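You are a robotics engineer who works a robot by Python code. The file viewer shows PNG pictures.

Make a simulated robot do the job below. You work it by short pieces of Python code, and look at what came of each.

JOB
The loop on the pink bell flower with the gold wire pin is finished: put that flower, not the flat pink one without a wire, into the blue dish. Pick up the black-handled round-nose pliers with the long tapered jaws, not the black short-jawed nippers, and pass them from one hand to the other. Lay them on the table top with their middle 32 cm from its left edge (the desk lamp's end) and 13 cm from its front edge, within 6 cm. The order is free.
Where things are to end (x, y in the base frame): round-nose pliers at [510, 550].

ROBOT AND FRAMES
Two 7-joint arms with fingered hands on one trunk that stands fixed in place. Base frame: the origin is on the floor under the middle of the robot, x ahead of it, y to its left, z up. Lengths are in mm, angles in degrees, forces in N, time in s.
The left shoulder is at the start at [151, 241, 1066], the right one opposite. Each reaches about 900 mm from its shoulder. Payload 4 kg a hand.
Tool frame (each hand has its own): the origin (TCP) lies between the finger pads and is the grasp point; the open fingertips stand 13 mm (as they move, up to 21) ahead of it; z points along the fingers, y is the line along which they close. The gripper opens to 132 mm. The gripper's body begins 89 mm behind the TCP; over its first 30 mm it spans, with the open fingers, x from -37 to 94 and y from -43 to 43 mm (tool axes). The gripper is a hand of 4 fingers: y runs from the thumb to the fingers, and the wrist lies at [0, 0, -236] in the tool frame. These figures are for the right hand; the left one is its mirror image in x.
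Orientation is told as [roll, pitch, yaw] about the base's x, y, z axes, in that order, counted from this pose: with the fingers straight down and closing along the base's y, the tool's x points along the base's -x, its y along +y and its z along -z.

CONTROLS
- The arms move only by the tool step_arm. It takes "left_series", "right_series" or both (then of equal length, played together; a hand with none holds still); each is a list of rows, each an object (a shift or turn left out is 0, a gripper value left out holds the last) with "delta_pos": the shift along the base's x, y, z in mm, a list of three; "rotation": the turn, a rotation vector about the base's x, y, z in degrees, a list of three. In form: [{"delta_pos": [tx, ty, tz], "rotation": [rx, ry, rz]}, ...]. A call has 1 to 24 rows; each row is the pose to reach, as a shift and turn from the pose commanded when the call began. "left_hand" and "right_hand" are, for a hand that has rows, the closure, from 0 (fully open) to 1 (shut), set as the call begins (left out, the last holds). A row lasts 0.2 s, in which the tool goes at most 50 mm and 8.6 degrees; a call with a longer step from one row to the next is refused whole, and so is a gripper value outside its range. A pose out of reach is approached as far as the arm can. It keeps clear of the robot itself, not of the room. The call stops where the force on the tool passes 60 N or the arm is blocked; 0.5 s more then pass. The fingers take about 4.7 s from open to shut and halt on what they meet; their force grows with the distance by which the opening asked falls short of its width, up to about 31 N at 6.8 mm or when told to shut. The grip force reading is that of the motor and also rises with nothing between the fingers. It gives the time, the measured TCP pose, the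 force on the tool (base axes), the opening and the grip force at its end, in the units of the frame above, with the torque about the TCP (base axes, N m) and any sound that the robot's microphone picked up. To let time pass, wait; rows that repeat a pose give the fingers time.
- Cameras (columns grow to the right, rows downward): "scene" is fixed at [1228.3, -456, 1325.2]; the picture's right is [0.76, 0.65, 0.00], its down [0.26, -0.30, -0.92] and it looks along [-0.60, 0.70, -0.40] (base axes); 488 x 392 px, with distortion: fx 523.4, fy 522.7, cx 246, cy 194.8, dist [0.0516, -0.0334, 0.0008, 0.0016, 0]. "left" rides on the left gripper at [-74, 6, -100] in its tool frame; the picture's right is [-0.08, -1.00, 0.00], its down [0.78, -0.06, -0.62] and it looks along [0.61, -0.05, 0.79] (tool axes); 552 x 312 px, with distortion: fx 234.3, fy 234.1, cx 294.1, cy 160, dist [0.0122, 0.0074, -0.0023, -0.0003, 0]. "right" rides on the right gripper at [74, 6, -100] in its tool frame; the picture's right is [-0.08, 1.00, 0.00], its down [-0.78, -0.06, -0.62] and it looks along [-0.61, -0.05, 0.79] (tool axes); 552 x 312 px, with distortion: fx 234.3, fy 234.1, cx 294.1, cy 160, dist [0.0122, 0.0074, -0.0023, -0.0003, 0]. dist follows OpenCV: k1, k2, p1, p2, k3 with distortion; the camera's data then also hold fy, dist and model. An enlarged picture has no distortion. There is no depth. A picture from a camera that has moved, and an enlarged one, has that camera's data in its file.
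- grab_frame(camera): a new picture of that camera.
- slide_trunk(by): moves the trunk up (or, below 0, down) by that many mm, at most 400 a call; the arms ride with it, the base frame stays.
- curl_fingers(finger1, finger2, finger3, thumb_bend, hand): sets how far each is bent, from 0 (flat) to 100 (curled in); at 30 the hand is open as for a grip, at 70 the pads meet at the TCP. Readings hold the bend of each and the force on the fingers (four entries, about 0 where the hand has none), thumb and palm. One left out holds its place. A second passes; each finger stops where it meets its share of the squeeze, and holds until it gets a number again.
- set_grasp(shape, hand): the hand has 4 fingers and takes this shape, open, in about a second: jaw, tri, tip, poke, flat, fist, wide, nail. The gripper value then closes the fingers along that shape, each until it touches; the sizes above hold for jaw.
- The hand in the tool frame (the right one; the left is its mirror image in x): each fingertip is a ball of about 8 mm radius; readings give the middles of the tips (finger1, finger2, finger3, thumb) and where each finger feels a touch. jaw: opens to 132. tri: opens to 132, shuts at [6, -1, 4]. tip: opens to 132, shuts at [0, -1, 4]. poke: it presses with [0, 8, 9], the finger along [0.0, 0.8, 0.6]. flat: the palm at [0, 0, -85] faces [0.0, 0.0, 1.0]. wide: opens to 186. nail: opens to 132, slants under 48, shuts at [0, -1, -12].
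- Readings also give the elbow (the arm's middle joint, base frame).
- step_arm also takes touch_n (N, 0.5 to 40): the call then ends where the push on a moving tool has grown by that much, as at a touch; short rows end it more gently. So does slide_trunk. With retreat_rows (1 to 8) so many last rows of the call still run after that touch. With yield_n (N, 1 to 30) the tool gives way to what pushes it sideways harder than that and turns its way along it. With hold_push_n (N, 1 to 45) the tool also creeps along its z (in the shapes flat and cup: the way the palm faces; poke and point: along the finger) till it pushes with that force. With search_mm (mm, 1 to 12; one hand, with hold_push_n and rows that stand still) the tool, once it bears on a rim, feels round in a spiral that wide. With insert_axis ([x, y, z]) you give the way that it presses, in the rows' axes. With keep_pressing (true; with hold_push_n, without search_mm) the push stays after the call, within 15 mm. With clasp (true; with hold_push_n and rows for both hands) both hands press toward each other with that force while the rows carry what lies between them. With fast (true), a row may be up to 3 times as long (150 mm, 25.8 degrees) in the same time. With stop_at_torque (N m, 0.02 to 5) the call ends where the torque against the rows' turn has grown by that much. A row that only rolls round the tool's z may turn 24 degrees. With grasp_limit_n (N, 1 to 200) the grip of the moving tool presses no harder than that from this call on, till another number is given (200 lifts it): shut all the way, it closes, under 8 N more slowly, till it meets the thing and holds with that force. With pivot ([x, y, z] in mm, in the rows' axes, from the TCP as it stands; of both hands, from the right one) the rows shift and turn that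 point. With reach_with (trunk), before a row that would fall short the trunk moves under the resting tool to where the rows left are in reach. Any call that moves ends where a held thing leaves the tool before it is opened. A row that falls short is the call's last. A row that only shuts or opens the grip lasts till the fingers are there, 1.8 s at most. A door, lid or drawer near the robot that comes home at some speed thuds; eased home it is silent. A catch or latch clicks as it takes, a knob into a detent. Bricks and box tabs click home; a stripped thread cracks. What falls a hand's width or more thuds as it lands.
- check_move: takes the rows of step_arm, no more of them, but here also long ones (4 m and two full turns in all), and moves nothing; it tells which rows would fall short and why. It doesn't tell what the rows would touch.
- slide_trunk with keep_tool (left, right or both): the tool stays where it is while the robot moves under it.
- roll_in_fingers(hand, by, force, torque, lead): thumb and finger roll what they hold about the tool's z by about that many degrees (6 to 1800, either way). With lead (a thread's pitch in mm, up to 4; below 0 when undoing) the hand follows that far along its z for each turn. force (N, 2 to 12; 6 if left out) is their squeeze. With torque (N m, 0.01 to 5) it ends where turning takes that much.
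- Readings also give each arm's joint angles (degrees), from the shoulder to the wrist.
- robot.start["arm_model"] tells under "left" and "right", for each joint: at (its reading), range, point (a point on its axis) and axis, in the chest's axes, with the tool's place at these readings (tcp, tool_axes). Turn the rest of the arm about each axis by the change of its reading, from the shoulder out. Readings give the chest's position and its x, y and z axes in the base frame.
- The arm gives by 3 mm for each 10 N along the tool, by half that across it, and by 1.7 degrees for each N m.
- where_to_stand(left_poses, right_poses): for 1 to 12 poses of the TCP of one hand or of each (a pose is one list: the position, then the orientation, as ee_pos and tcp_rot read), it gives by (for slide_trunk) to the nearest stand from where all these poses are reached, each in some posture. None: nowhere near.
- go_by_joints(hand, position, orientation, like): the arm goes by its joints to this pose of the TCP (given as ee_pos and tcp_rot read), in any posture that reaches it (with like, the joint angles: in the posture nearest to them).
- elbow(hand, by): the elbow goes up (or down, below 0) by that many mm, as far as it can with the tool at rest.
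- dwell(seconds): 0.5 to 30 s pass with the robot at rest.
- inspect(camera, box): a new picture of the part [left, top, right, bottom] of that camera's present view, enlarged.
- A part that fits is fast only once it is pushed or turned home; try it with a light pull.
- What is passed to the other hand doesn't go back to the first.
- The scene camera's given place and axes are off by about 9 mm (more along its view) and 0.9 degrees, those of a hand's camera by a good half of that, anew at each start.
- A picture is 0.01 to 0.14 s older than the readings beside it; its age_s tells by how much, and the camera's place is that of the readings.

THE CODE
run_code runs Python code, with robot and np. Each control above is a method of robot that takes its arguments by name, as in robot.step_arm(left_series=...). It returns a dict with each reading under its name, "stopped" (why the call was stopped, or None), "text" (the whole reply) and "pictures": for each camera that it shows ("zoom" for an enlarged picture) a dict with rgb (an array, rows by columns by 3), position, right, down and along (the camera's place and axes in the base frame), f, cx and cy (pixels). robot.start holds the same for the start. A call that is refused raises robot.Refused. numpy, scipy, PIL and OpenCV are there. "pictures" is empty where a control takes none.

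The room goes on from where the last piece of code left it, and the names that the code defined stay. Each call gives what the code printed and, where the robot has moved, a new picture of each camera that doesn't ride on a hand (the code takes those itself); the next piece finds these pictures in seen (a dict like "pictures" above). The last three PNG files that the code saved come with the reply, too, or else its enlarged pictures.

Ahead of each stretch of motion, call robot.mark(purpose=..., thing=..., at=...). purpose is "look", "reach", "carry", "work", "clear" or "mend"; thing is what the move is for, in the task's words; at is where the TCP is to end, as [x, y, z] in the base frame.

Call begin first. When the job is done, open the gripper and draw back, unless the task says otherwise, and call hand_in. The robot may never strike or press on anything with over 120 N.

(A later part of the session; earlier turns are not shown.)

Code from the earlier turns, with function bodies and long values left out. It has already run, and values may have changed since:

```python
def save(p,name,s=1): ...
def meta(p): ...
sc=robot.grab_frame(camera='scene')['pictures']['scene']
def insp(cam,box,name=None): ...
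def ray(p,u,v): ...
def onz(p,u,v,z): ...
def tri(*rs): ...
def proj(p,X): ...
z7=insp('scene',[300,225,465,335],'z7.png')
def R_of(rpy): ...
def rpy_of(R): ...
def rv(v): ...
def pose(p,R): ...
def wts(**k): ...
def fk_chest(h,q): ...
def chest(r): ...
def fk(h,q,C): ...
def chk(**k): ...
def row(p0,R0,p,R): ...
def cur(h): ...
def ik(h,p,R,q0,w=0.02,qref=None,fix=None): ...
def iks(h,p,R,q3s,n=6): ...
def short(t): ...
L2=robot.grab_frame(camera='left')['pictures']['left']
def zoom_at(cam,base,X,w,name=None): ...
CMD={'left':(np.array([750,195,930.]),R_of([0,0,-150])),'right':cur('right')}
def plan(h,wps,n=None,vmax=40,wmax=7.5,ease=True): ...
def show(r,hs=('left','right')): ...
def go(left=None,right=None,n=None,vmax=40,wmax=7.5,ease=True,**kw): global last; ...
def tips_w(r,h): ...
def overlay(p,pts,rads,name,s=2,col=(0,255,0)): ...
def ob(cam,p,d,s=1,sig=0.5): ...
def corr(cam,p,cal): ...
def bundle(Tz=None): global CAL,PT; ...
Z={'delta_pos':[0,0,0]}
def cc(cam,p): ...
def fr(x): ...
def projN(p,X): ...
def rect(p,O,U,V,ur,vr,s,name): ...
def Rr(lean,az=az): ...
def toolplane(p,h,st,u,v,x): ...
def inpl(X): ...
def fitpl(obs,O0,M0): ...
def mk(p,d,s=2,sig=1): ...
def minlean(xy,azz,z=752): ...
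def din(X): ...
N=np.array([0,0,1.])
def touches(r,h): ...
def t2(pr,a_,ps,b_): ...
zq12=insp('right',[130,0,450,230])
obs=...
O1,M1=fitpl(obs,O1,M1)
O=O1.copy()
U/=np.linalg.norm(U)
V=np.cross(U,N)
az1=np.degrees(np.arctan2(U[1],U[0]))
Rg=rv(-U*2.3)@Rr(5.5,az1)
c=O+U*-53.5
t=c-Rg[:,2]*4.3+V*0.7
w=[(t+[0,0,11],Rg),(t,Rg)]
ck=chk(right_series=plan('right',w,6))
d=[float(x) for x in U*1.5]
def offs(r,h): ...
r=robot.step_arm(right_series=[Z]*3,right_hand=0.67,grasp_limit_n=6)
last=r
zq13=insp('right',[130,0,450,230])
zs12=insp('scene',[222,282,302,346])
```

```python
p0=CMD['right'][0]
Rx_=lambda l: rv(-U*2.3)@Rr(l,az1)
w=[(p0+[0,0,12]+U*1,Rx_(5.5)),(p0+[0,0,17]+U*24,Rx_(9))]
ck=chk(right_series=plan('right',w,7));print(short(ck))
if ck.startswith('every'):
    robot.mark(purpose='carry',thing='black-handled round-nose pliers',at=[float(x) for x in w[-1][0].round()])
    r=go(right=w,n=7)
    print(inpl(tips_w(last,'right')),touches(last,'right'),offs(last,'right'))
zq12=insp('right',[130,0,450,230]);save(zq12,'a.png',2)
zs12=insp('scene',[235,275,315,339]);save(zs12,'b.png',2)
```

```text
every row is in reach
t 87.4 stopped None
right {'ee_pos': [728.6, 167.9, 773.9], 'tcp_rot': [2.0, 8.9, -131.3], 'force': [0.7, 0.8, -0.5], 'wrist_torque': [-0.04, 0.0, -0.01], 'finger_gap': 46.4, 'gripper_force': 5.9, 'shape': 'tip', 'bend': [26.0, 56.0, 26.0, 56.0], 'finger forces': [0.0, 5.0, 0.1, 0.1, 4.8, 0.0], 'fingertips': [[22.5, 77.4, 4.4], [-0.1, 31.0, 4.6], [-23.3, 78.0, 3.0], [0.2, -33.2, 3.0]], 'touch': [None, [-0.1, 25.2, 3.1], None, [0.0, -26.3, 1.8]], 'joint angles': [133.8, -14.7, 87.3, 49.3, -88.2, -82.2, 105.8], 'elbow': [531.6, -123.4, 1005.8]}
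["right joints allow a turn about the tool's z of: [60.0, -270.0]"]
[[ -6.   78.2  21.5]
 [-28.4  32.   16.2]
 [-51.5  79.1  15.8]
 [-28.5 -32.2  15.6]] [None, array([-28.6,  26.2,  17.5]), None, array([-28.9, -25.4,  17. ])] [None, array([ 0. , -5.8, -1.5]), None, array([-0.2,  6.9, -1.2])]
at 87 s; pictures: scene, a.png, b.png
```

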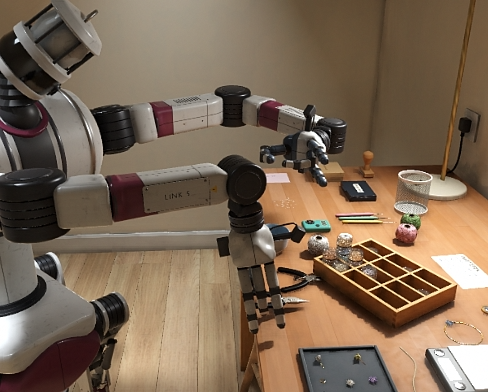

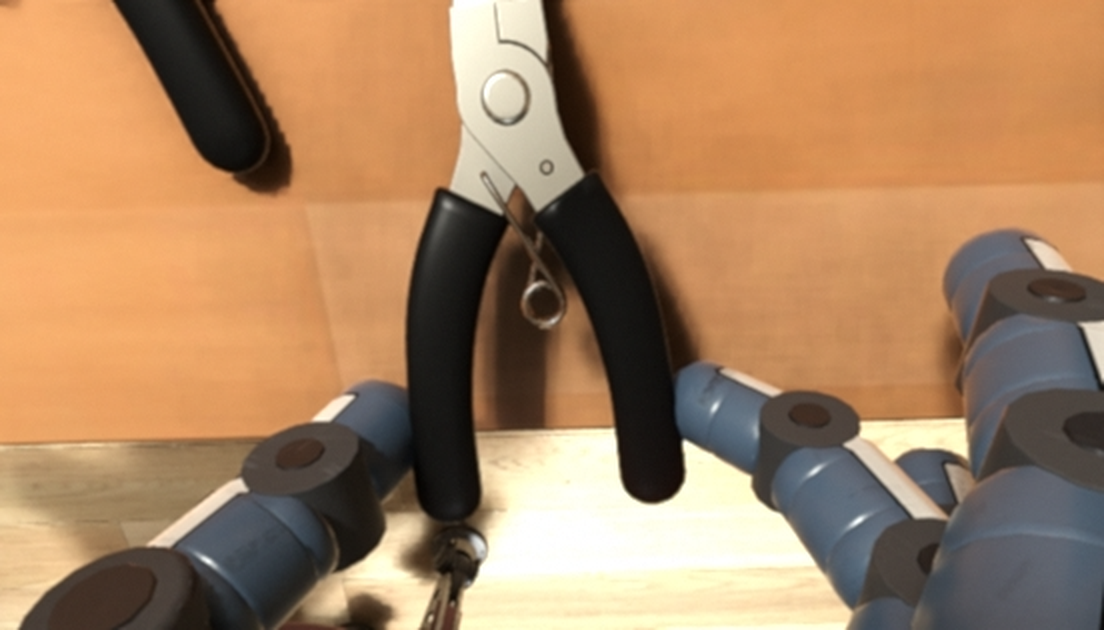

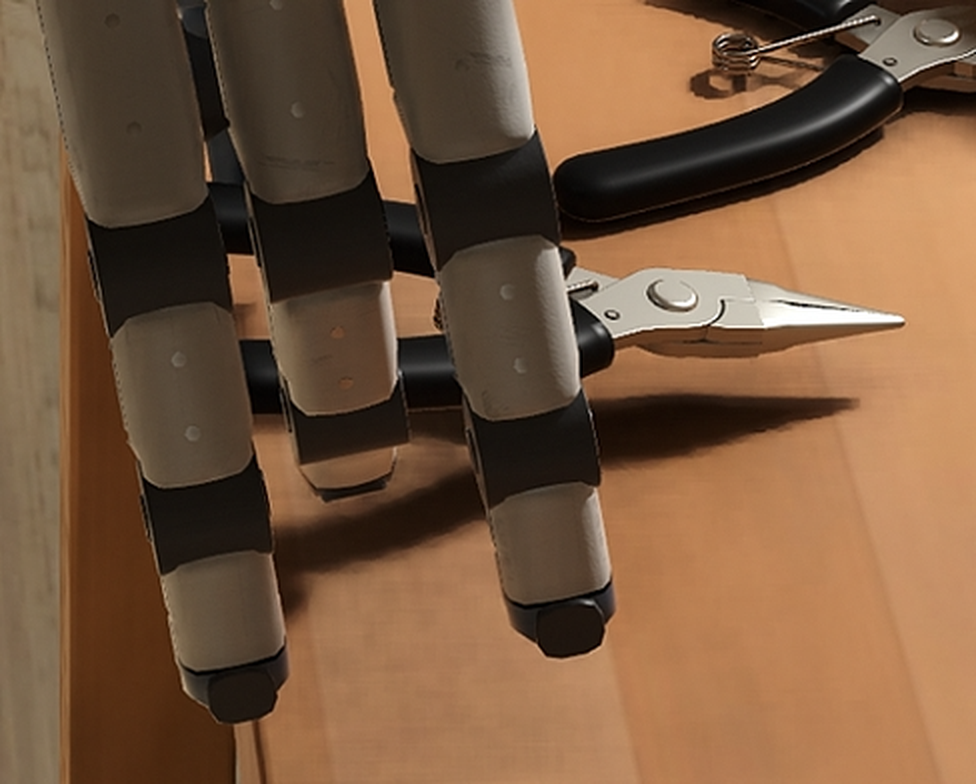

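```python
r=robot.step_arm(right_series=[Z]*2,right_hand=0.70,grasp_limit_n=10);last=r;show(r,['right'])
print(offs(last,'right'))
za=insp('scene',[235,275,315,339]);save(za,'a.png',2)
if r['right_finger forces'][1]>3:
    r=robot.set_grasp(shape='tip',hand='left');last=r;show(r)
    print(offs(last,'right'))
zs14=insp('scene',[235,275,315,339]);save(zs14,'b.png',2)
zq14=insp('right',[130,0,450,230]);save(zq14,'c.png',2);st14=last
```

```text
t 88.1 stopped None
right {'ee_pos': [728.4, 167.8, 773.7], 'tcp_rot': [2.0, 9.0, -131.4], 'force': [-0.3, -0.2, -0.7], 'mean force': [0.11, -0.14, -0.45], 'wrist_torque': [0.03, 0.0, 0.02], 'finger_gap': 45.2, 'gripper_force': 9.6, 'shape': 'tip', 'bend': [26.0, 57.0, 26.0, 56.0], 'finger forces': [0.0, 9.3, 0.0, 0.1, 9.2, 0.0], 'fingertips': [[22.5, 77.4, 4.4], [-0.3, 30.5, 5.4], [-23.6, 79.4, 3.6], [0.2, -32.2, 2.9]], 'touch': [None, [-0.3, 24.7, 3.7], None, [0.4, -26.7, 1.0]], 'joint angles': [133.8, -14.6, 87.3, 49.6, -88.3, -82.1, 106.0], 'elbow': [531.6, -123.4, 1005.8]}
["right joints allow a turn about the tool's z of: [60.0, -270.0]"]
[None, array([ 0. , -5.8, -1.7]), None, array([ 0.2,  5.5, -1.9])]
t 89.0 stopped None
left {'ee_pos': [628.2, 332.4, 968.7], 'tcp_rot': [112.6, -90.0, 162.2], 'force': [0.3, 0.1, -0.3], 'wrist_torque': [-0.04, -0.01, -0.02], 'finger_gap': 130.4, 'gripper_force': 0.0, 'shape': 'tip', 'bend': [1.0, 31.0, 1.0, 32.0], 'finger forces': [0.1, 0.1, 0.0, 0.1, 0.0, 0.1], 'fingertips': [[-23.6, 101.6, -12.1], [-0.6, 72.2, 4.7], [23.0, 103.7, -11.7], [-0.1, -72.5, 3.7]], 'joint angles': [141.4, 81.0, 74.1, 88.2, 2.8, -78.4, -3.6], 'elbow': [293.2, 576.1, 986.0]}
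right {'ee_pos': [728.5, 167.7, 773.8], 'tcp_rot': [2.0, 9.0, -131.4], 'force': [0.1, 1.1, -0.7], 'wrist_torque': [0.0, 0.03, 0.02], 'finger_gap': 45.2, 'gripper_force': 10.1, 'shape': 'tip', 'bend': [26.0, 57.0, 26.0, 56.0], 'finger forces': [0.1, 9.2, 0.1, 0.0, 9.3, 0.0], 'fingertips': [[22.5, 77.4, 4.4], [-0.3, 30.5, 5.4], [-23.1, 77.6, 4.4], [0.2, -32.2, 2.9]], 'touch': [None, [-0.2, 25.5, 3.3], None, [-0.3, -26.1, 1.1]], 'joint angles': [133.8, -14.6, 87.3, 49.6, -88.3, -82.1, 106.0], 'elbow': [531.6, -123.4, 1005.8]}
[None, array([ 0.1, -5. , -2.1]), None, array([-0.5,  6.1, -1.8])]
at 89 s; pictures: scene, a.png, b.png, c.png
```

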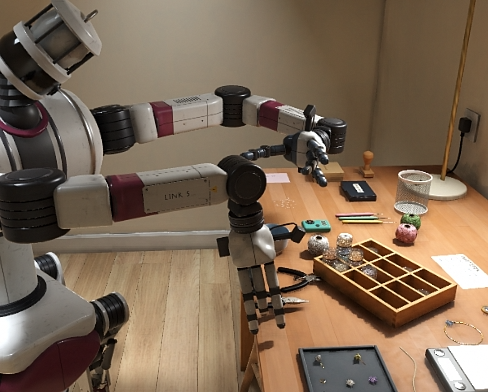

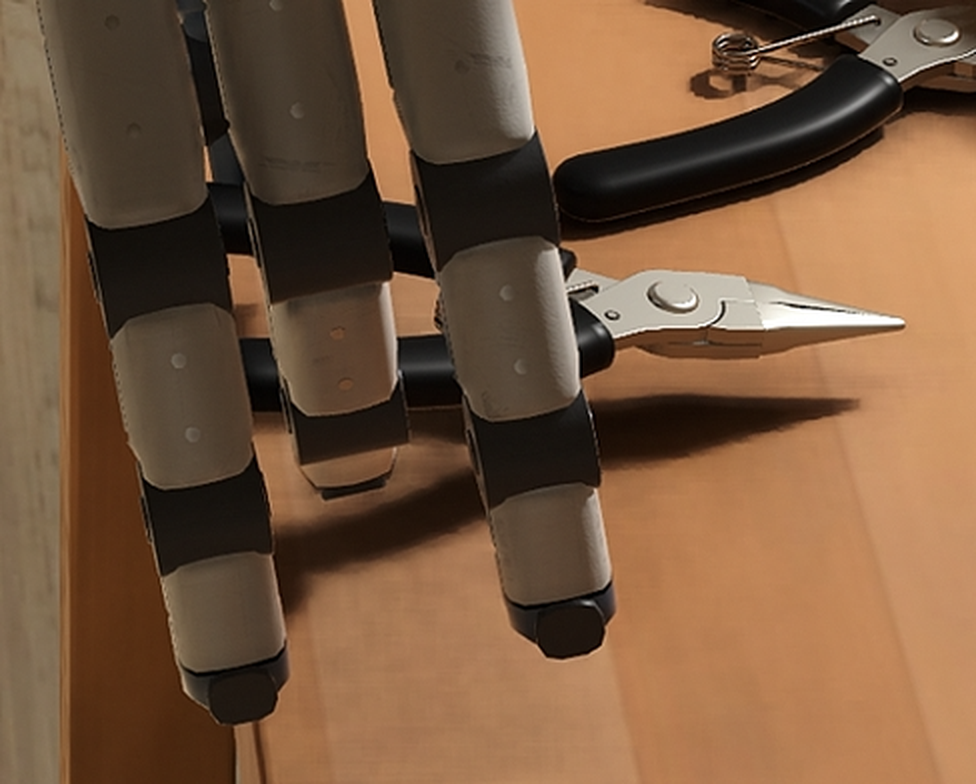

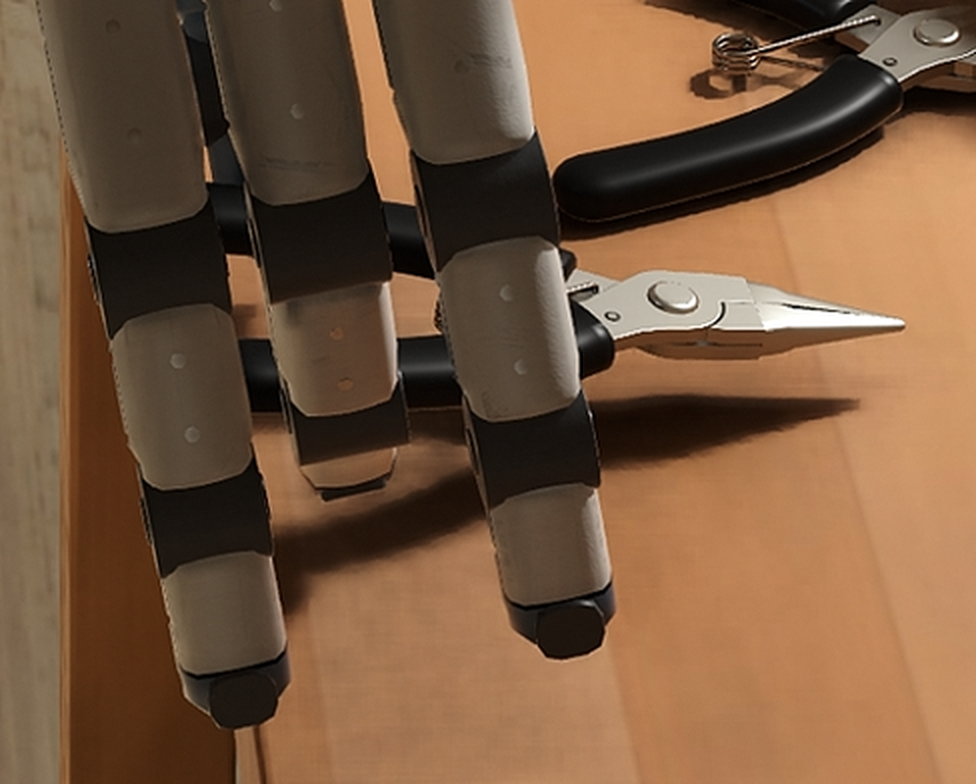

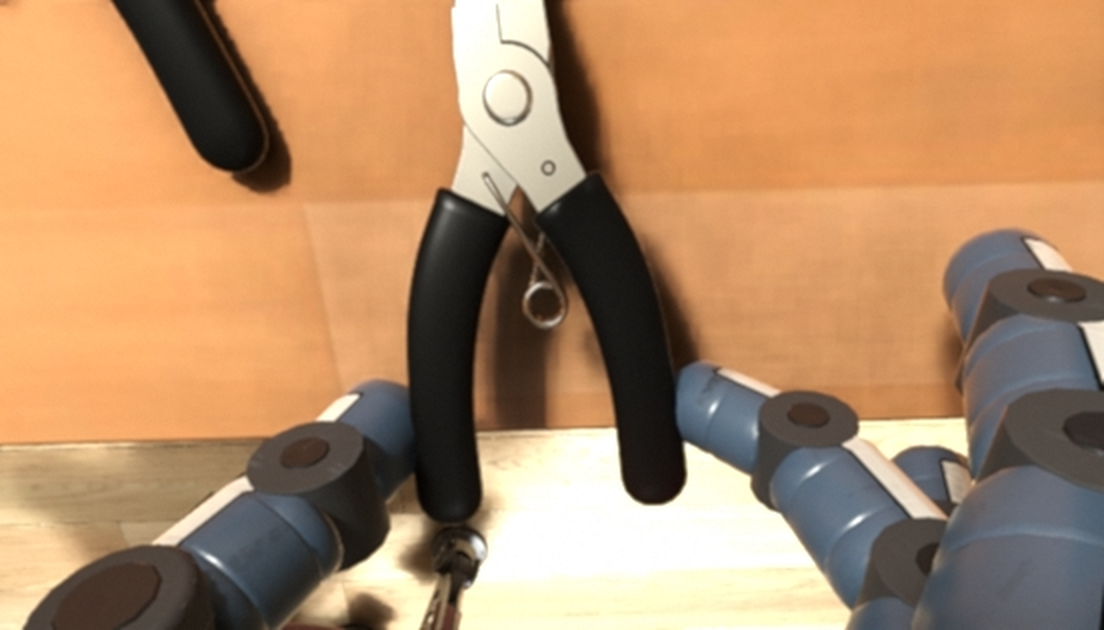

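```python
MC={'hA':(-69.2,-20.7,0),'hB':(-69.2,20.7,0),'tip':(36.8,0,0),'piv':(0,0,3.4),'riv':(-10.7,5.4,2.9),'spr':(-10.5,-5.4,.4),'coil':(-33,0,.7)}
def mkc(p,d,s=2,sig=1): return [(p,MC[k],(u/s,v/s),sig) for k,(u,v) in d.items()]
obs=mkc(cc('right',zq14),{'piv':(507,97),'riv':(548,168),'spr':(487,176),'hA':(449,490),'hB':(654,472)})+mkc(cc('scene',zs14),{'tip':(901,325),'piv':(673,296),'riv':(612,316)})
O2,M2=fitpl(obs,O1+[17,19,15],M1)
P,R=cur('right');Ot=R.T@(O2-P);Mt=R.T@M2
print(O2,'in tool',Ot,Mt.T.round(3).tolist(),'pinch',Ot+Mt@[-53,0,0])
RH=Rr(88,92);PH=np.array([770,222,860.])
Oh=PH+RH@Ot;Mh=RH@Mt
def leftpose(Oh,Mh,u=5,beta=14,zc=4.5):
    Uh,Vh,Nh=Mh.T;b=np.radians(beta);z=np.cos(b)*Nh-np.sin(b)*Uh;y=Vh;x=np.cross(y,z)
    return Oh+Uh*u-z*zc,np.array([x,y,z]).T
PLh,RLh=leftpose(Oh,Mh);print(Oh,PLh,RLh.round(2))
CMD['left']=cur('left')
wr=[([752,195,800],Rr(40,65)),(PH,RH)]
wl=[(PLh-RLh[:,2]*70,RLh)]
n=len(plan('right',wr,wmax=5.5));print(n)
print(chk(left_series=plan('left',wl,20),right_series=plan('right',wr,20)))
print(chk(left_series=plan('left',wl,20)+[row(*CMD['left'],PLh,RLh)],right_series=plan('right',wr,20)+[row(*CMD['right'],PH,RH)]))
for rw in plan('right',wr,20)[1::3]:
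    Pp=CMD['right'][0]+rw['delta_pos'];Rp=rv(rw['rotation'])@CMD['right'][1]
    print(Pp,'tips',Pp+Rp@(Ot+Mt@[37,0,0]),'ends',Pp+Rp@(Ot+Mt@[-74,0,0]),'f3',Pp+Rp@[-23,78,4])
print('jar top',tri(ray(cc('scene',z7),133,66),ray(cc('left',L2),850/2,368/2)),tri(ray(cc('scene',z7),90,108),ray(cc('left',L2),818/2,318/2)))
```

```text
res [0.1 0.1 0.6 0.2 0.5 0.4 0.2 0.4]
[766.  210.  765.1] in tool [54.4 -0.5 17.4] [[0.961, -0.017, 0.277], [0.01, 1.0, 0.025], [0.277, 0.021, -0.961]] pinch [3.5 0.4 2.7]
[768.9 241.3 913.8] [768.5 247.3 918.2] [[ 0.   1.   0.1]
 [-0.1  0.1 -1. ]
 [-1.   0.   0.1]]
19
every row is in reach
left fingertips at the last pose, as now bent (base frame): [[866.0, 337.0, 937.0], [838.0, 316.0, 915.0], [867.0, 333.0, 891.0], [692.0, 309.0, 913.0]]
right fingertips at the last pose, as now bent (base frame): [[847.0, 229.0, 882.0], [799.0, 227.0, 859.0], [847.0, 227.0, 836.0], [737.0, 223.0, 859.0]]
every row is in reach
left fingertips at the last pose, as now bent (base frame): [[870.0, 267.0, 942.0], [842.0, 247.0, 920.0], [872.0, 264.0, 896.0], [697.0, 239.0, 918.0]]
right fingertips at the last pose, as now bent (base frame): [[847.0, 229.0, 882.0], [799.0, 227.0, 859.0], [847.0, 227.0, 836.0], [737.0, 223.0, 859.0]]
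[733.  173.2 777. ] tips [791.8 246.5 771.5] ends [722.9 159.5 776.1] f3 [780.  107.1 769.5]
[743.6 184.8 787.5] tips [792.3 263.8 803.2] ends [735.5 170.6 782.8] f3 [799.5 127.3 773.5]
[751.9 194.8 799.7] tips [787.8 273.9 836. ] ends [746.3 181.1 791.4] f3 [816.  148.  781.9]
[758.3 203.5 813.6] tips [782.9 275.9 868.4] ends [754.7 191.4 802.2] f3 [828.3 169.4 789.9]
[763.9 211.3 829.3] tips [777.5 271.9 900.1] ends [762.2 201.8 815.3] f3 [838.3 191.7 802.8]
[768.1 218.1 846.8] tips [771.9 262.3 929.8] ends [768.1 211.8 831. ] f3 [845.2 213.6 821. ]
[770. 222. 860.] tips [767.9 252.7 949. ] ends [770.9 218.4 843.4] f3 [847.8 227.9 836.9]
jar top (array([765.2, 390. , 823.3]), [5.219704279740112, 5.21970427974003]) (array([755.1, 357.8, 804. ]), [1.4539339969422553, 1.4539339969421825])
at 89 s; pictures: scene
```

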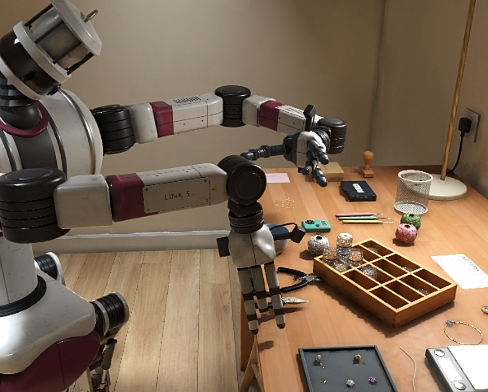

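```python
robot.mark(purpose='carry',thing='black-handled round-nose pliers',at=[770,222,860])
wl=[(PLh-RLh[:,2]*50,RLh)]
r=go(left=wl,right=wr,n=20,left_hand=0.76,grasp_limit_n=10)
print(offs(last,'right'));st15=last
zq15=insp('right',[130,0,450,230]);save(zq15,'a.png',2)
zl15=insp('left',[170,30,420,230]);save(zl15,'b.png',2)
zs15=zoom_at('scene',sc,Oh+[0,0,-10],95);save(zs15,'c.png',2)
```

```text
t 93.5 stopped None
left {'ee_pos': [766.9, 296.9, 915.3], 'tcp_rot': [174.7, -86.0, 98.7], 'force': [0.4, 0.2, 0.2], 'wrist_torque': [0.0, -0.01, 0.01], 'finger_gap': 31.5, 'gripper_force': 0.1, 'shape': 'tip', 'bend': [2.0, 60.0, 1.0, 60.0], 'finger forces': [0.0, 0.0, 0.0, 0.0, 0.0, 0.1], 'fingertips': [[-23.2, 101.0, -10.5], [0.8, 24.0, 5.1], [23.0, 103.7, -11.7], [0.9, -25.3, 2.8]], 'joint angles': [128.7, 51.9, 73.6, 51.3, 14.6, -89.3, -13.6], 'elbow': [442.8, 490.8, 967.3]}
right {'ee_pos': [769.7, 220.7, 861.5], 'tcp_rot': [3.6, 88.1, -84.2], 'force': [0.2, 0.3, -0.3], 'wrist_torque': [0.0, 0.0, -0.02], 'finger_gap': 45.0, 'gripper_force': 9.6, 'shape': 'tip', 'bend': [26.0, 57.0, 26.0, 56.0], 'finger forces': [0.0, 9.1, 0.1, 0.0, 9.2, 0.1], 'fingertips': [[22.5, 77.4, 4.4], [-0.3, 30.5, 5.4], [-23.1, 77.6, 4.4], [0.2, -32.2, 2.9]], 'touch': [None, [-0.4, 24.8, 2.7], None, [-0.2, -25.6, 1.9]], 'joint angles': [102.8, -2.1, 127.4, 51.2, -54.3, -52.6, 12.8], 'elbow': [525.1, -203.6, 843.2]}
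["left joints allow a turn about the tool's z of: [170.0, -200.0]", "right joints allow a turn about the tool's z of: [190.0, -190.0]"]
[None, array([-0.1, -5.7, -2.7]), None, array([-0.4,  6.6, -1. ])]
at 93 s; pictures: scene, a.png, b.png, c.png
```

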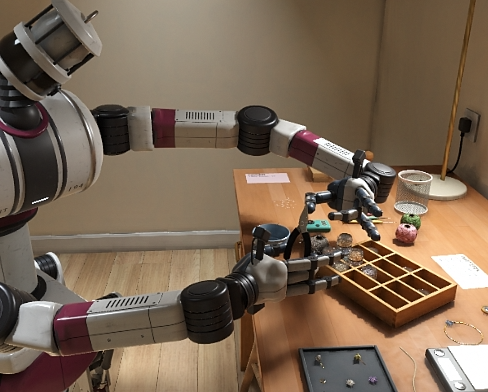

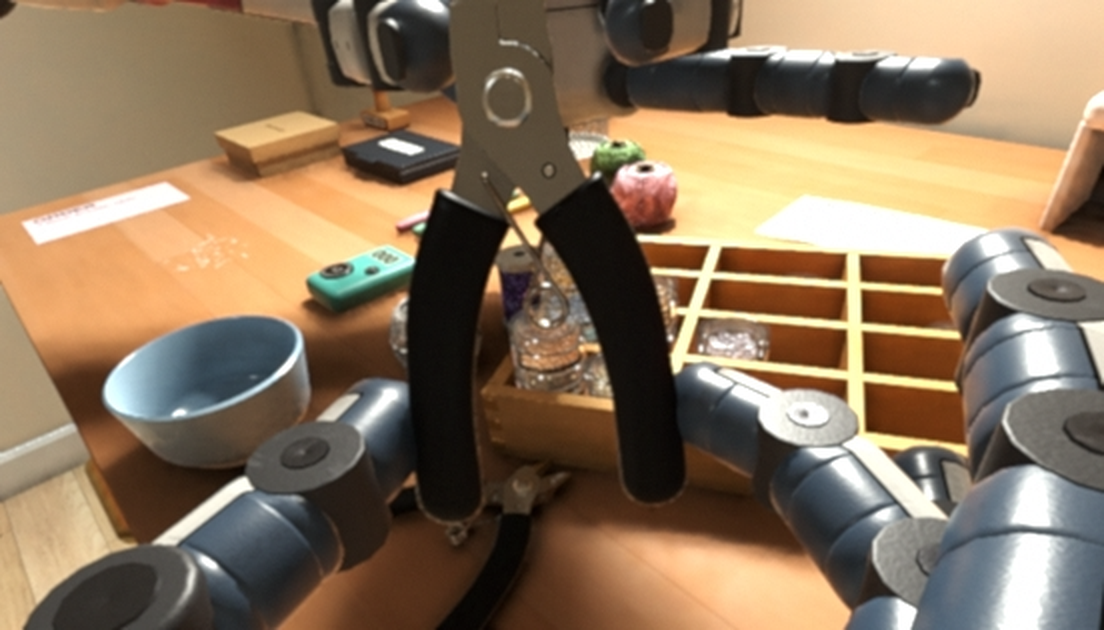

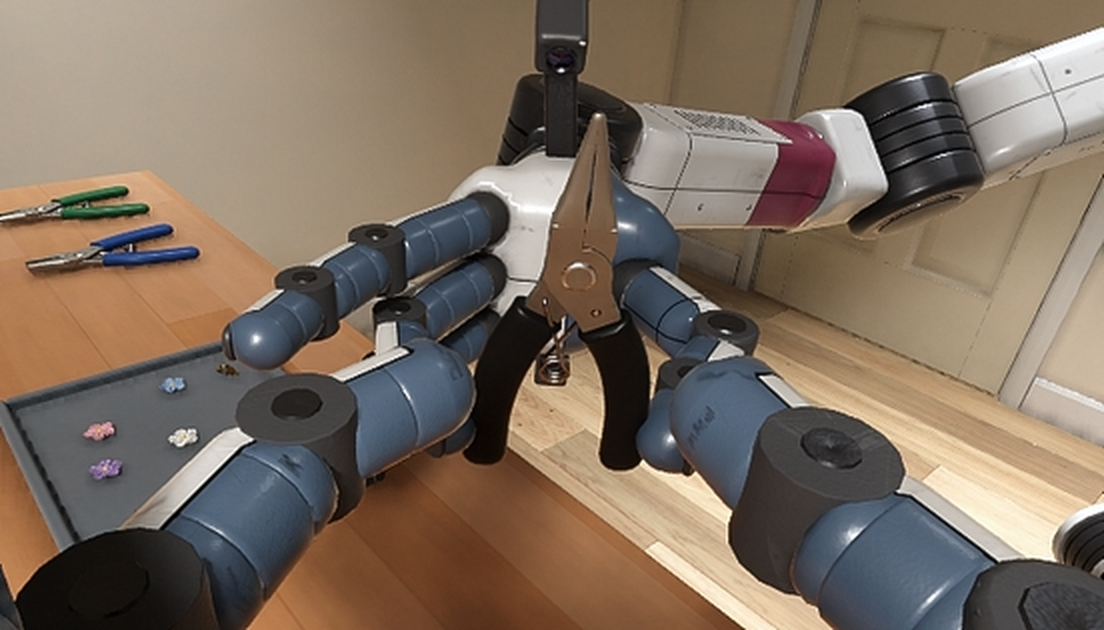

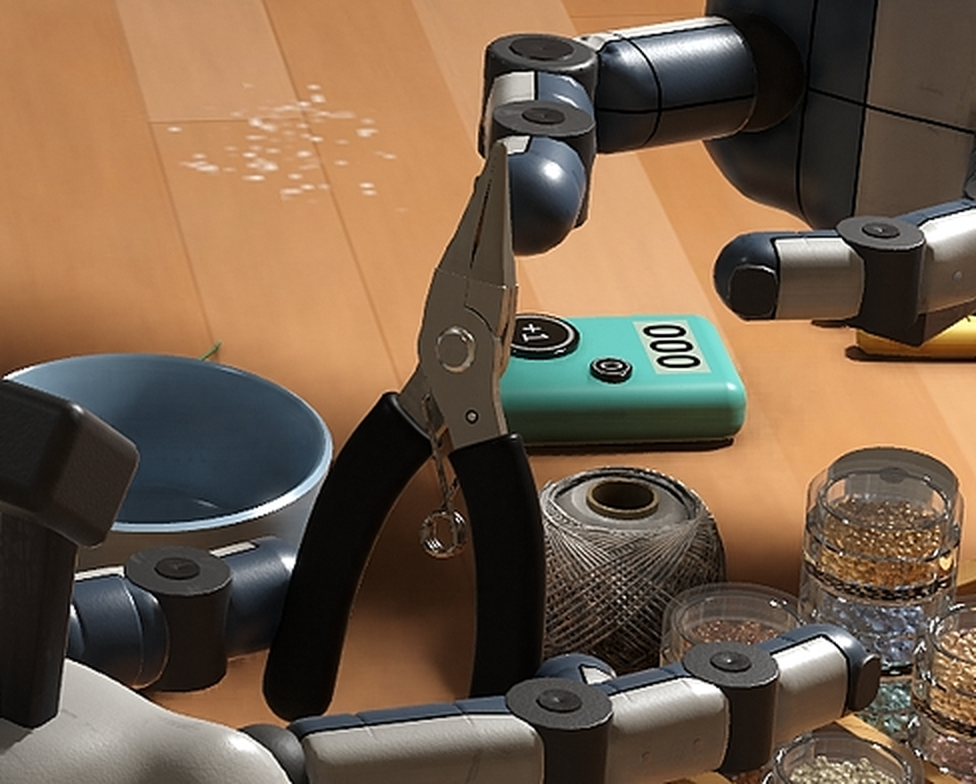

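```python
MC['pivb']=(0,0,-3.4);MC['rivb']=(-10.7,-5.4,-2.9)
obs=mkc(cc('right',zq15),{'piv':(507,97),'riv':(548,170),'spr':(485,175),'hA':(449,490),'hB':(654,472)})+mkc(cc('scene',zs15),{'tip':(501,143),'piv':(454,349),'riv':(472,416),'hA':(297,686)})+mkc(cc('left',zl15),{'tip':(598,116),'pivb':(579,277),'rivb':(596,313),'hB':(486,446),'hA':(620,451)})
O2,M2=fitpl(obs,Oh,Mh)
P,R=cur('right');print(O2,P+R@Ot,(R.T@M2).T.round(3).tolist())
O=O2;U,V,N=M2.T
PLh,RLh=leftpose(O2,M2,u=4,beta=14,zc=4.3)
cen=PLh+RLh[:,2]*4.3
RLh=RLh@rv([-3,0,0]);PLh=cen-RLh@[0,0,4.3]
print(inpl([PLh+RLh@[0,16,5.1],PLh+RLh@[0,-17.5,3.4]]),'left f3',inpl([PLh+RLh@[23,78,4.4]]),'right f1',inpl(tips_w(last,'right')[0]))
e=CMD['left'][0]-cur('left')[0];print(e)
ck=chk(left_series=plan('left',[(PLh,RLh)],7));print(short(ck))
if ck.startswith('every'):
    robot.mark(purpose='reach',thing='black-handled round-nose pliers',at=[float(x) for x in PLh.round()])
    r=go(left=[(PLh,RLh)],n=7);show(r,['right']);st16=last
    print(inpl(tips_w(last,'left')))
    zq16=insp('right',[170,0,390,130]);save(zq16,'a.png',2)
    zl16=insp('left',[190,60,410,220]);save(zl16,'b.png',2)
    zs16=zoom_at('scene',sc,O2,70);save(zs16,'c.png',2)
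```

```text
res [1.  0.5 0.5 0.7 0.3 0.8 0.7 0.6 0.4 0.8 0.4 0.6 0.5 0.9]
[767.1 238.9 915. ] [768.4 239.8 915.3] [[0.969, -0.018, 0.246], [0.007, 0.999, 0.046], [0.247, 0.042, -0.968]]
[[  4.   16.   -0. ]
 [  4.  -17.5   0. ]] left f3 [[-17.4  77.9  -9.4]] right f1 [-35.   78.3   7.3]
[-1.4  0.2 -0.6]
every row is in reach
t 95.1 stopped None
left {'ee_pos': [766.6, 244.2, 919.5], 'tcp_rot': [174.7, -87.8, 103.1], 'force': [-0.1, 0.3, 0.3], 'wrist_torque': [-0.01, 0.02, 0.02], 'finger_gap': 31.5, 'gripper_force': 0.2, 'shape': 'tip', 'bend': [2.0, 60.0, 1.0, 60.0], 'finger forces': [0.1, 0.1, 0.1, 0.1, 0.0, 0.1], 'fingertips': [[-23.2, 101.0, -10.5], [0.8, 24.0, 5.1], [23.0, 103.7, -11.7], [0.9, -25.3, 2.8]], 'joint angles': [132.1, 56.1, 72.7, 68.5, 13.8, -71.9, -14.7], 'elbow': [425.1, 509.9, 976.9]}
["left joints allow a turn about the tool's z of: [170.0, -210.0]"]
t 95.1 stopped None
right {'ee_pos': [769.6, 220.7, 861.3], 'tcp_rot': [1.9, 87.9, -85.9], 'force': [0.3, -0.6, -0.1], 'wrist_torque': [-0.05, 0.0, 0.0], 'finger_gap': 45.0, 'gripper_force': 10.4, 'shape': 'tip', 'bend': [26.0, 57.0, 26.0, 56.0], 'finger forces': [0.0, 9.1, 0.0, 0.0, 9.2, 0.0], 'fingertips': [[22.5, 77.4, 4.4], [-0.3, 30.5, 5.4], [-23.1, 77.6, 4.4], [0.2, -32.2, 2.9]], 'touch': [None, [0.0, 24.6, 3.1], None, [-0.1, -24.9, 2.2]], 'joint angles': [102.8, -2.1, 127.4, 51.2, -54.3, -52.6, 12.9], 'elbow': [525.1, -203.6, 843.2]}
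["left joints allow a turn about the tool's z of: [170.0, -210.0]"]
[[ 32.  100.3 -13.6]
 [  4.1  24.2  -0.4]
 [-12.6 102.9 -26.1]
 [  4.  -25.2  -0.1]]
at 95 s; pictures: scene, a.png, b.png, c.png
```

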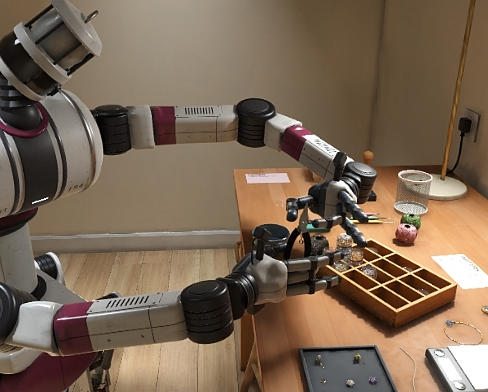

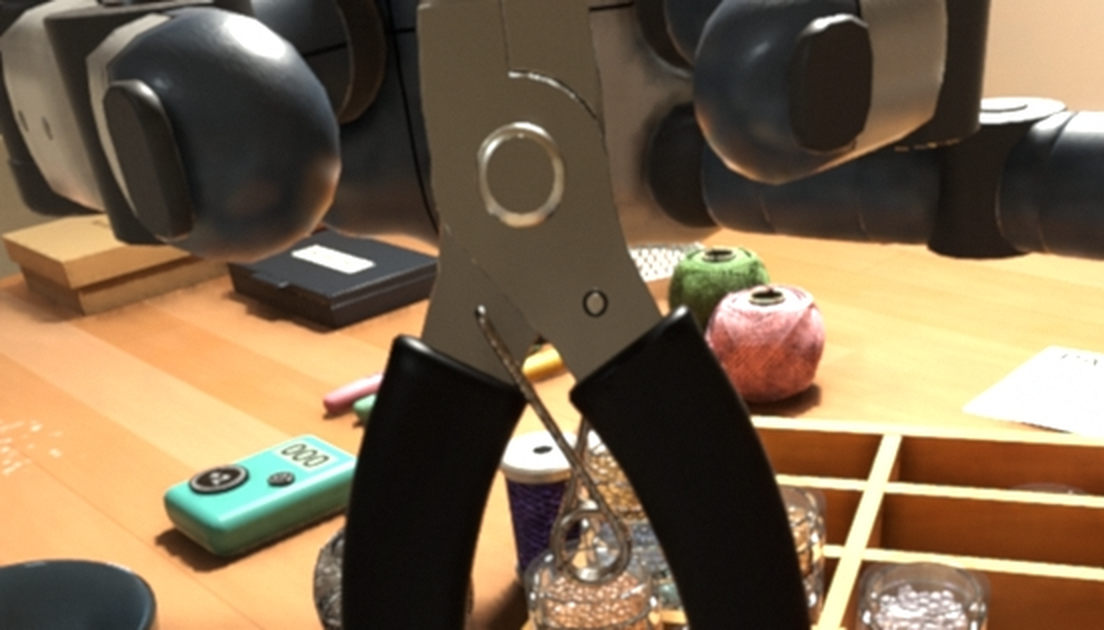

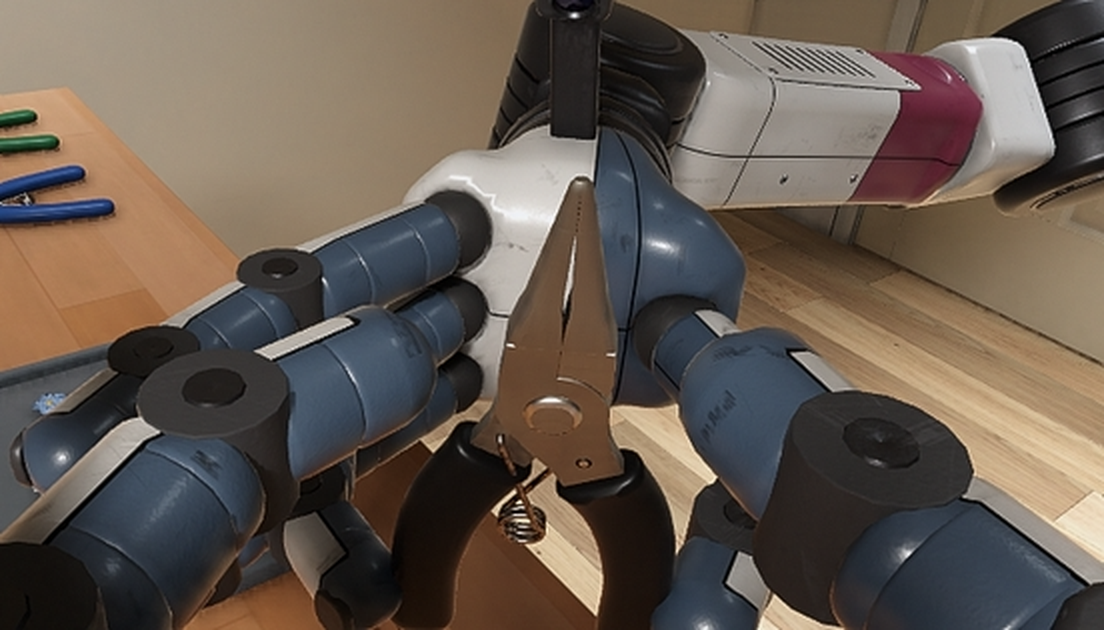

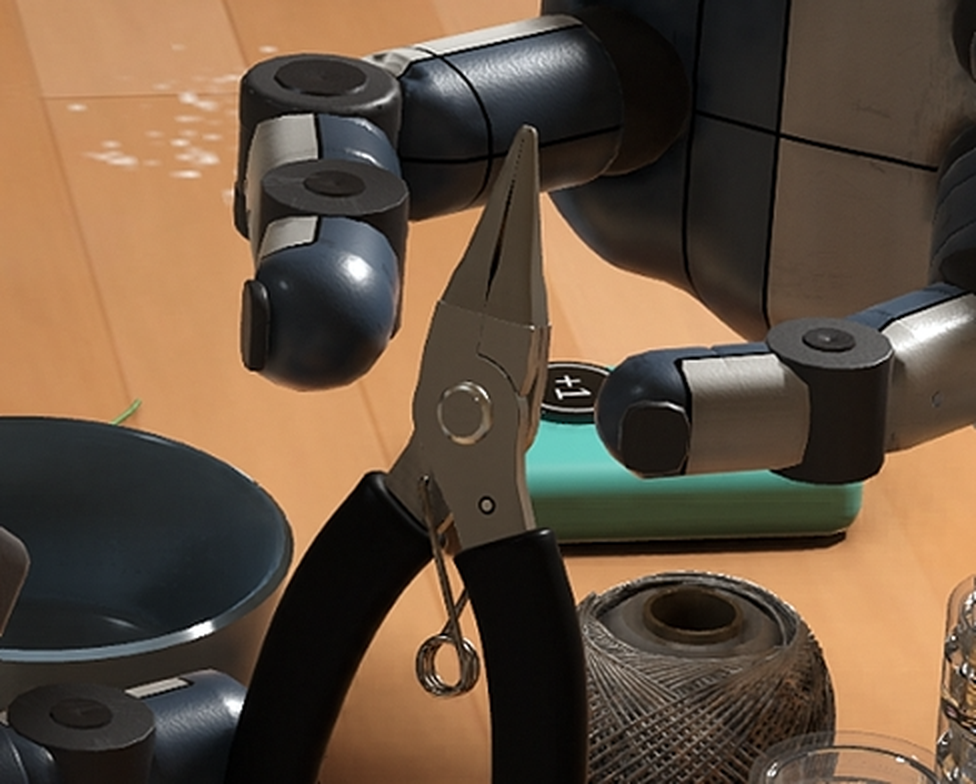

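```python
cr,cl,cs=cc('right',zq16),cc('left',zl16),cc('scene',zs16)
def t3(*a): return tri(*[ray(p,u/2,v/2) for p,(u,v) in a])
th=t3((cr,(214,134)),(cl,(764,410)),(cs,(318,314)));fi=t3((cr,(793,80)),(cl,(368,374)),(cs,(660,413)))
obs=mkc(cr,{'piv':(521,174),'riv':(595,302),'spr':(481,312)})+mkc(cs,{'tip':(527,130),'piv':(463,412),'riv':(486,505)})+mkc(cl,{'tip':(581,182),'pivb':(553,416),'rivb':(584,463)})
O3,M3=fitpl(obs,O2,M2);print(inpl(O3))
print(M3.T@(th[0]-O3),th[1],M3.T@(fi[0]-O3),fi[1]);print((tips_w(last,'left')-O3)@M3)
```

```text
res [0.7 0.5 0.3 0.5 0.4 0.5 0.1 0.  0.1]
[-0.1  0.3  1.2]
[  5.7 -27.3  -2.8] [1.2892438918773519, 0.14395084959915835, 1.2533542098591655] [ 5.8 24.4 -3.8] [0.6282235443415893, 0.6032793661443537, 0.7065299450453111]
[[ 32.6  99.4 -17.7]
 [  4.4  23.8  -2.2]
 [-12.1 102.  -29.5]
 [  3.9 -25.5  -0.8]]
at 95 s; pictures: none, as the robot has not moved
```

```python
d=[float(x) for x in N*1.4-U*0.5+V*0.5]
r=robot.step_arm(left_series=[{'delta_pos':d}]*4,left_hand=0.93,grasp_limit_n=5);last=r;show(r)
CMD['left']=(CMD['left'][0]+d,CMD['left'][1])
print(inpl(tips_w(last,'left')),touches(last,'left'),offs(last,'left'),offs(last,'right'))
zq16=insp('right',[170,0,390,130]);save(zq16,'a.png',2)
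zl16=insp('left',[190,60,410,220]);save(zl16,'b.png',2)
zs16=zoom_at('scene',sc,O2,70);save(zs16,'c.png',2)
```

```text
t 96.4 stopped None
left {'ee_pos': [766.6, 243.4, 918.1], 'tcp_rot': [175.0, -87.8, 102.7], 'force': [1.0, -0.3, 0.2], 'mean force': [0.15, -0.04, 0.16], 'wrist_torque': [0.04, 0.0, -0.04], 'finger_gap': 12.5, 'gripper_force': 5.7, 'shape': 'tip', 'bend': [7.0, 67.0, 7.0, 66.0], 'finger forces': [0.1, 3.8, 0.1, 0.0, 3.2, 0.0], 'fingertips': [[-23.2, 97.4, -8.1], [-0.3, 13.1, 5.0], [23.0, 97.4, -7.9], [0.3, -15.6, 2.3]], 'touch': [None, [-0.2, 5.9, 5.1], None, [1.5, -8.1, 5.1]], 'joint angles': [132.0, 55.9, 72.7, 68.3, 13.8, -71.9, -14.8], 'elbow': [427.3, 509.0, 978.5]}
right {'ee_pos': [769.5, 220.9, 861.2], 'tcp_rot': [3.0, 87.8, -84.8], 'force': [0.4, 0.4, -0.4], 'mean force': [-0.08, -0.17, -0.31], 'wrist_torque': [-0.01, 0.0, 0.0], 'finger_gap': 45.0, 'gripper_force': 10.1, 'shape': 'tip', 'bend': [26.0, 57.0, 26.0, 56.0], 'finger forces': [0.0, 9.0, 0.1, 0.0, 9.2, 0.0], 'fingertips': [[22.5, 77.4, 4.4], [-0.3, 30.5, 5.4], [-23.1, 77.6, 4.4], [0.2, -32.2, 2.9]], 'touch': [None, [0.2, 24.9, 3.5], None, [-0.7, -24.8, 2.3]], 'joint angles': [102.8, -2.1, 127.4, 51.2, -54.3, -52.7, 12.9], 'elbow': [525.1, -203.6, 843.2]}
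["left joints allow a turn about the tool's z of: [170.0, -210.0]"]
[[ 29.7  96.8 -10.5]
 [  3.5  13.2   0.8]
 [-15.2  96.7 -21.5]
 [  3.3 -15.6  -0.6]] [None, array([3.3, 6. , 1.2]), None, array([ 1.5, -8. ,  1.5])] [None, array([ 0.1, -7.2,  0.1]), None, array([1.2, 7.5, 2.8])] [None, array([ 0.5, -5.6, -1.9]), None, array([-0.9,  7.4, -0.6])]
at 96 s; pictures: scene, a.png, b.png, c.png
```

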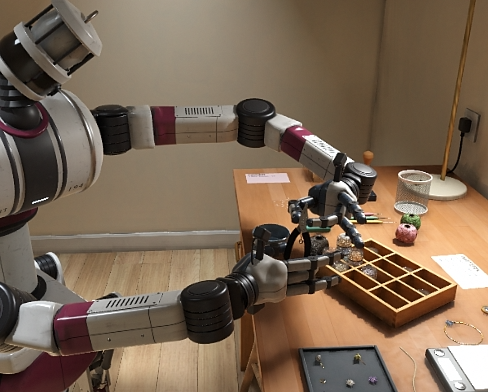

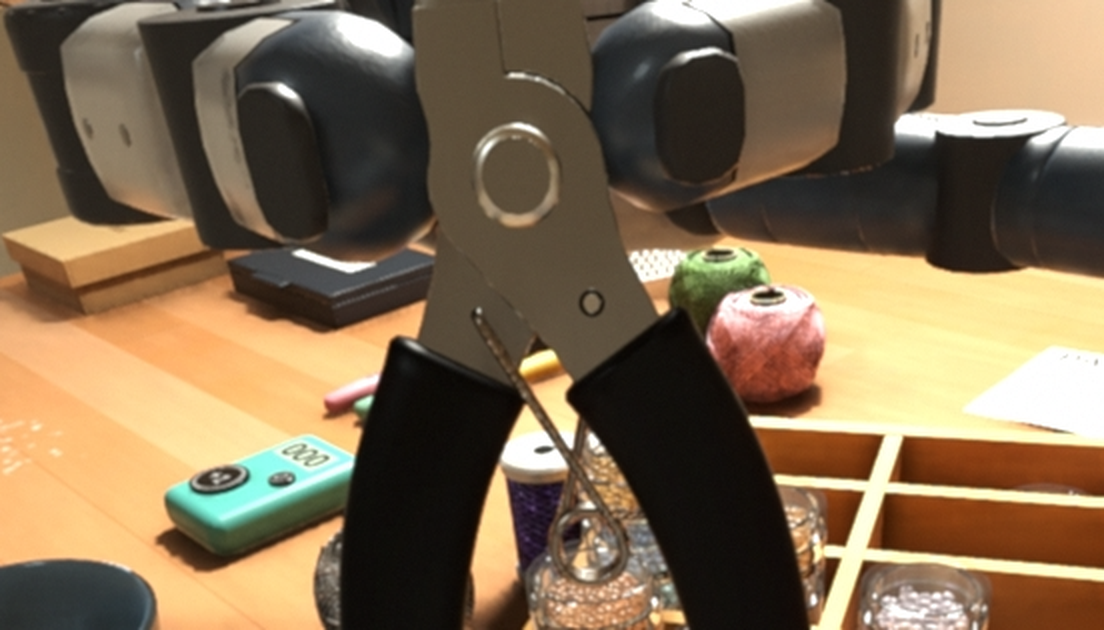

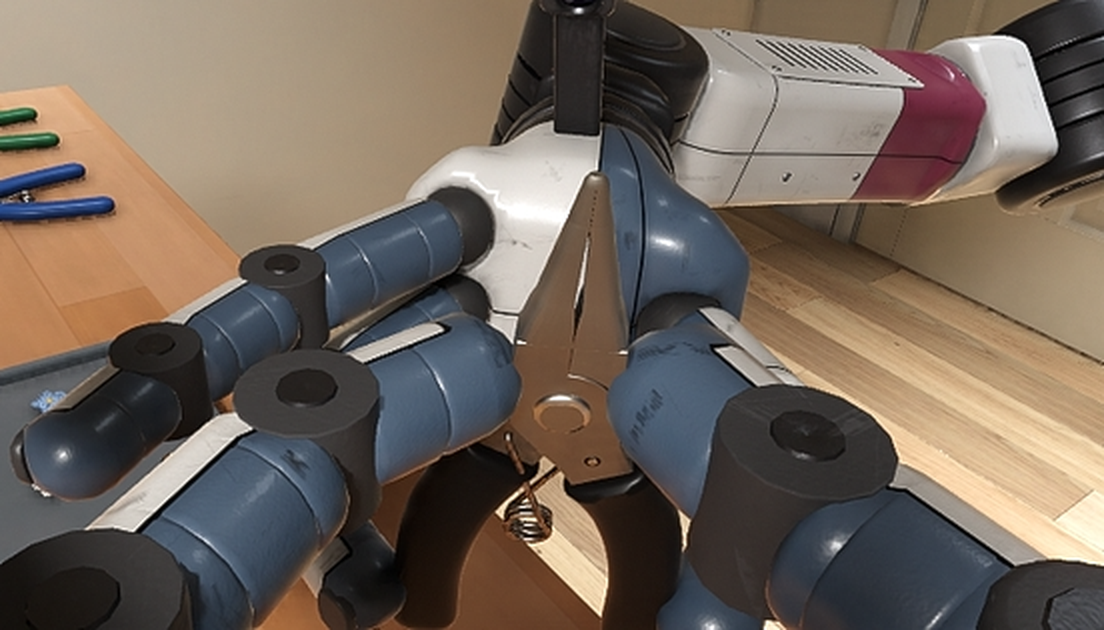

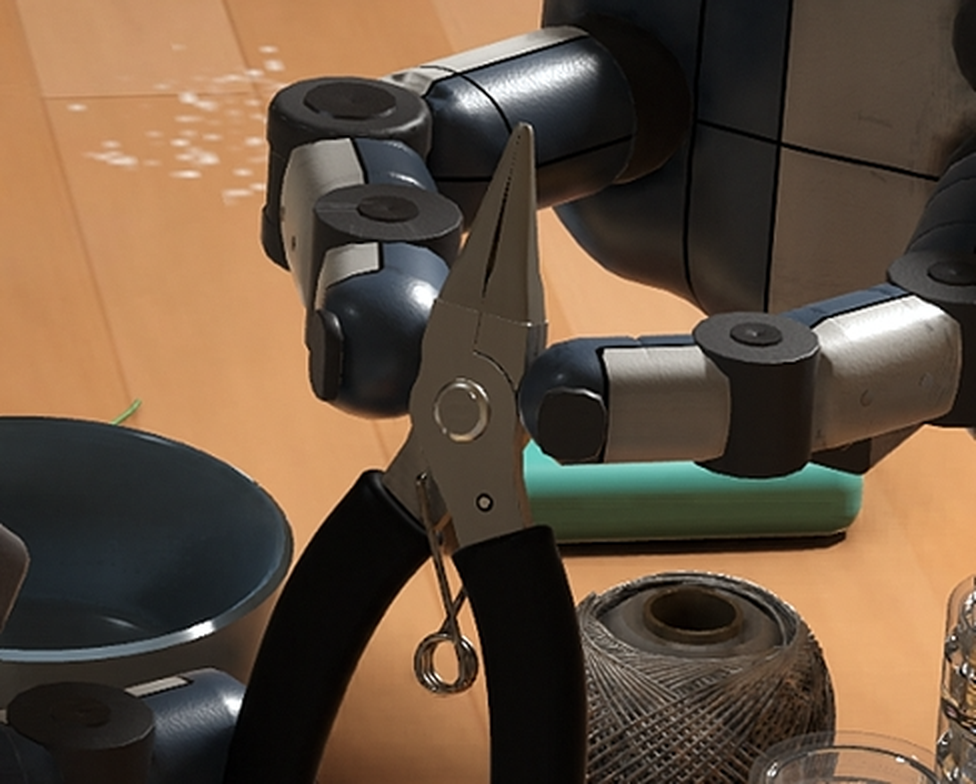

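```python
r=robot.step_arm(left_series=[Z]*3,left_hand=0.965,grasp_limit_n=10);last=r;show(r)
print(inpl(tips_w(last,'left')),touches(last,'left'),offs(last,'left'),offs(last,'right'))
zq16=insp('right',[170,0,390,130]);save(zq16,'a.png',2)
zl16=insp('left',[190,60,410,220]);save(zl16,'b.png',2)
zs16=zoom_at('scene',sc,O2,70);save(zs16,'c.png',2)
```

```text
t 97.5 stopped stopped in row 3 (left hand): the held thing left the tool; the commanded pose is now the measured one
left {'ee_pos': [766.5, 243.3, 918.0], 'tcp_rot': [175.3, -87.9, 102.5], 'force': [-1.1, 0.5, -0.1], 'mean force': [-0.06, 0.24, 0.13], 'wrist_torque': [-0.02, 0.0, 0.04], 'finger_gap': 4.8, 'gripper_force': 0.1, 'shape': 'tip', 'bend': [9.0, 71.0, 10.0, 68.0], 'finger forces': [0.1, 0.1, 0.1, 0.1, 0.0, 0.1], 'fingertips': [[-23.0, 95.6, -6.1], [0.0, 6.9, 4.1], [23.1, 94.8, -6.5], [-0.2, -11.2, 2.7]], 'joint angles': [132.0, 55.9, 72.7, 68.3, 13.8, -71.9, -14.8], 'elbow': [427.3, 509.0, 978.5]}
right {'ee_pos': [769.6, 220.9, 861.4], 'tcp_rot': [2.1, 87.9, -85.7], 'force': [0.5, 0.1, 0.2], 'mean force': [-0.09, -0.09, -0.25], 'wrist_torque': [-0.02, -0.02, -0.01], 'finger_gap': 36.6, 'gripper_force': 0.0, 'shape': 'tip', 'bend': [3.0, 59.0, 6.0, 59.0], 'finger forces': [0.0, 0.0, 0.0, 0.0, 0.1, 0.0], 'fingertips': [[23.2, 100.4, -10.0], [0.4, 26.1, 4.9], [-22.9, 98.0, -8.5], [-0.3, -28.0, 3.5]], 'joint angles': [102.8, -2.1, 127.4, 51.2, -54.3, -52.6, 12.9], 'elbow': [523.8, -205.2, 842.2]}
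["left joints allow a turn about the tool's z of: [170.0, -210.0]", 'heard: thud', 'stopped in row 3 (left hand): the held thing left the tool; the commanded pose is now the measured one']
[[ 28.9  95.   -8.6]
 [  3.2   6.9   0.2]
 [-15.7  94.  -20.2]
 [  3.6 -11.3  -0.2]] [] [] []
at 98 s; pictures: scene, a.png, b.png, c.png
```

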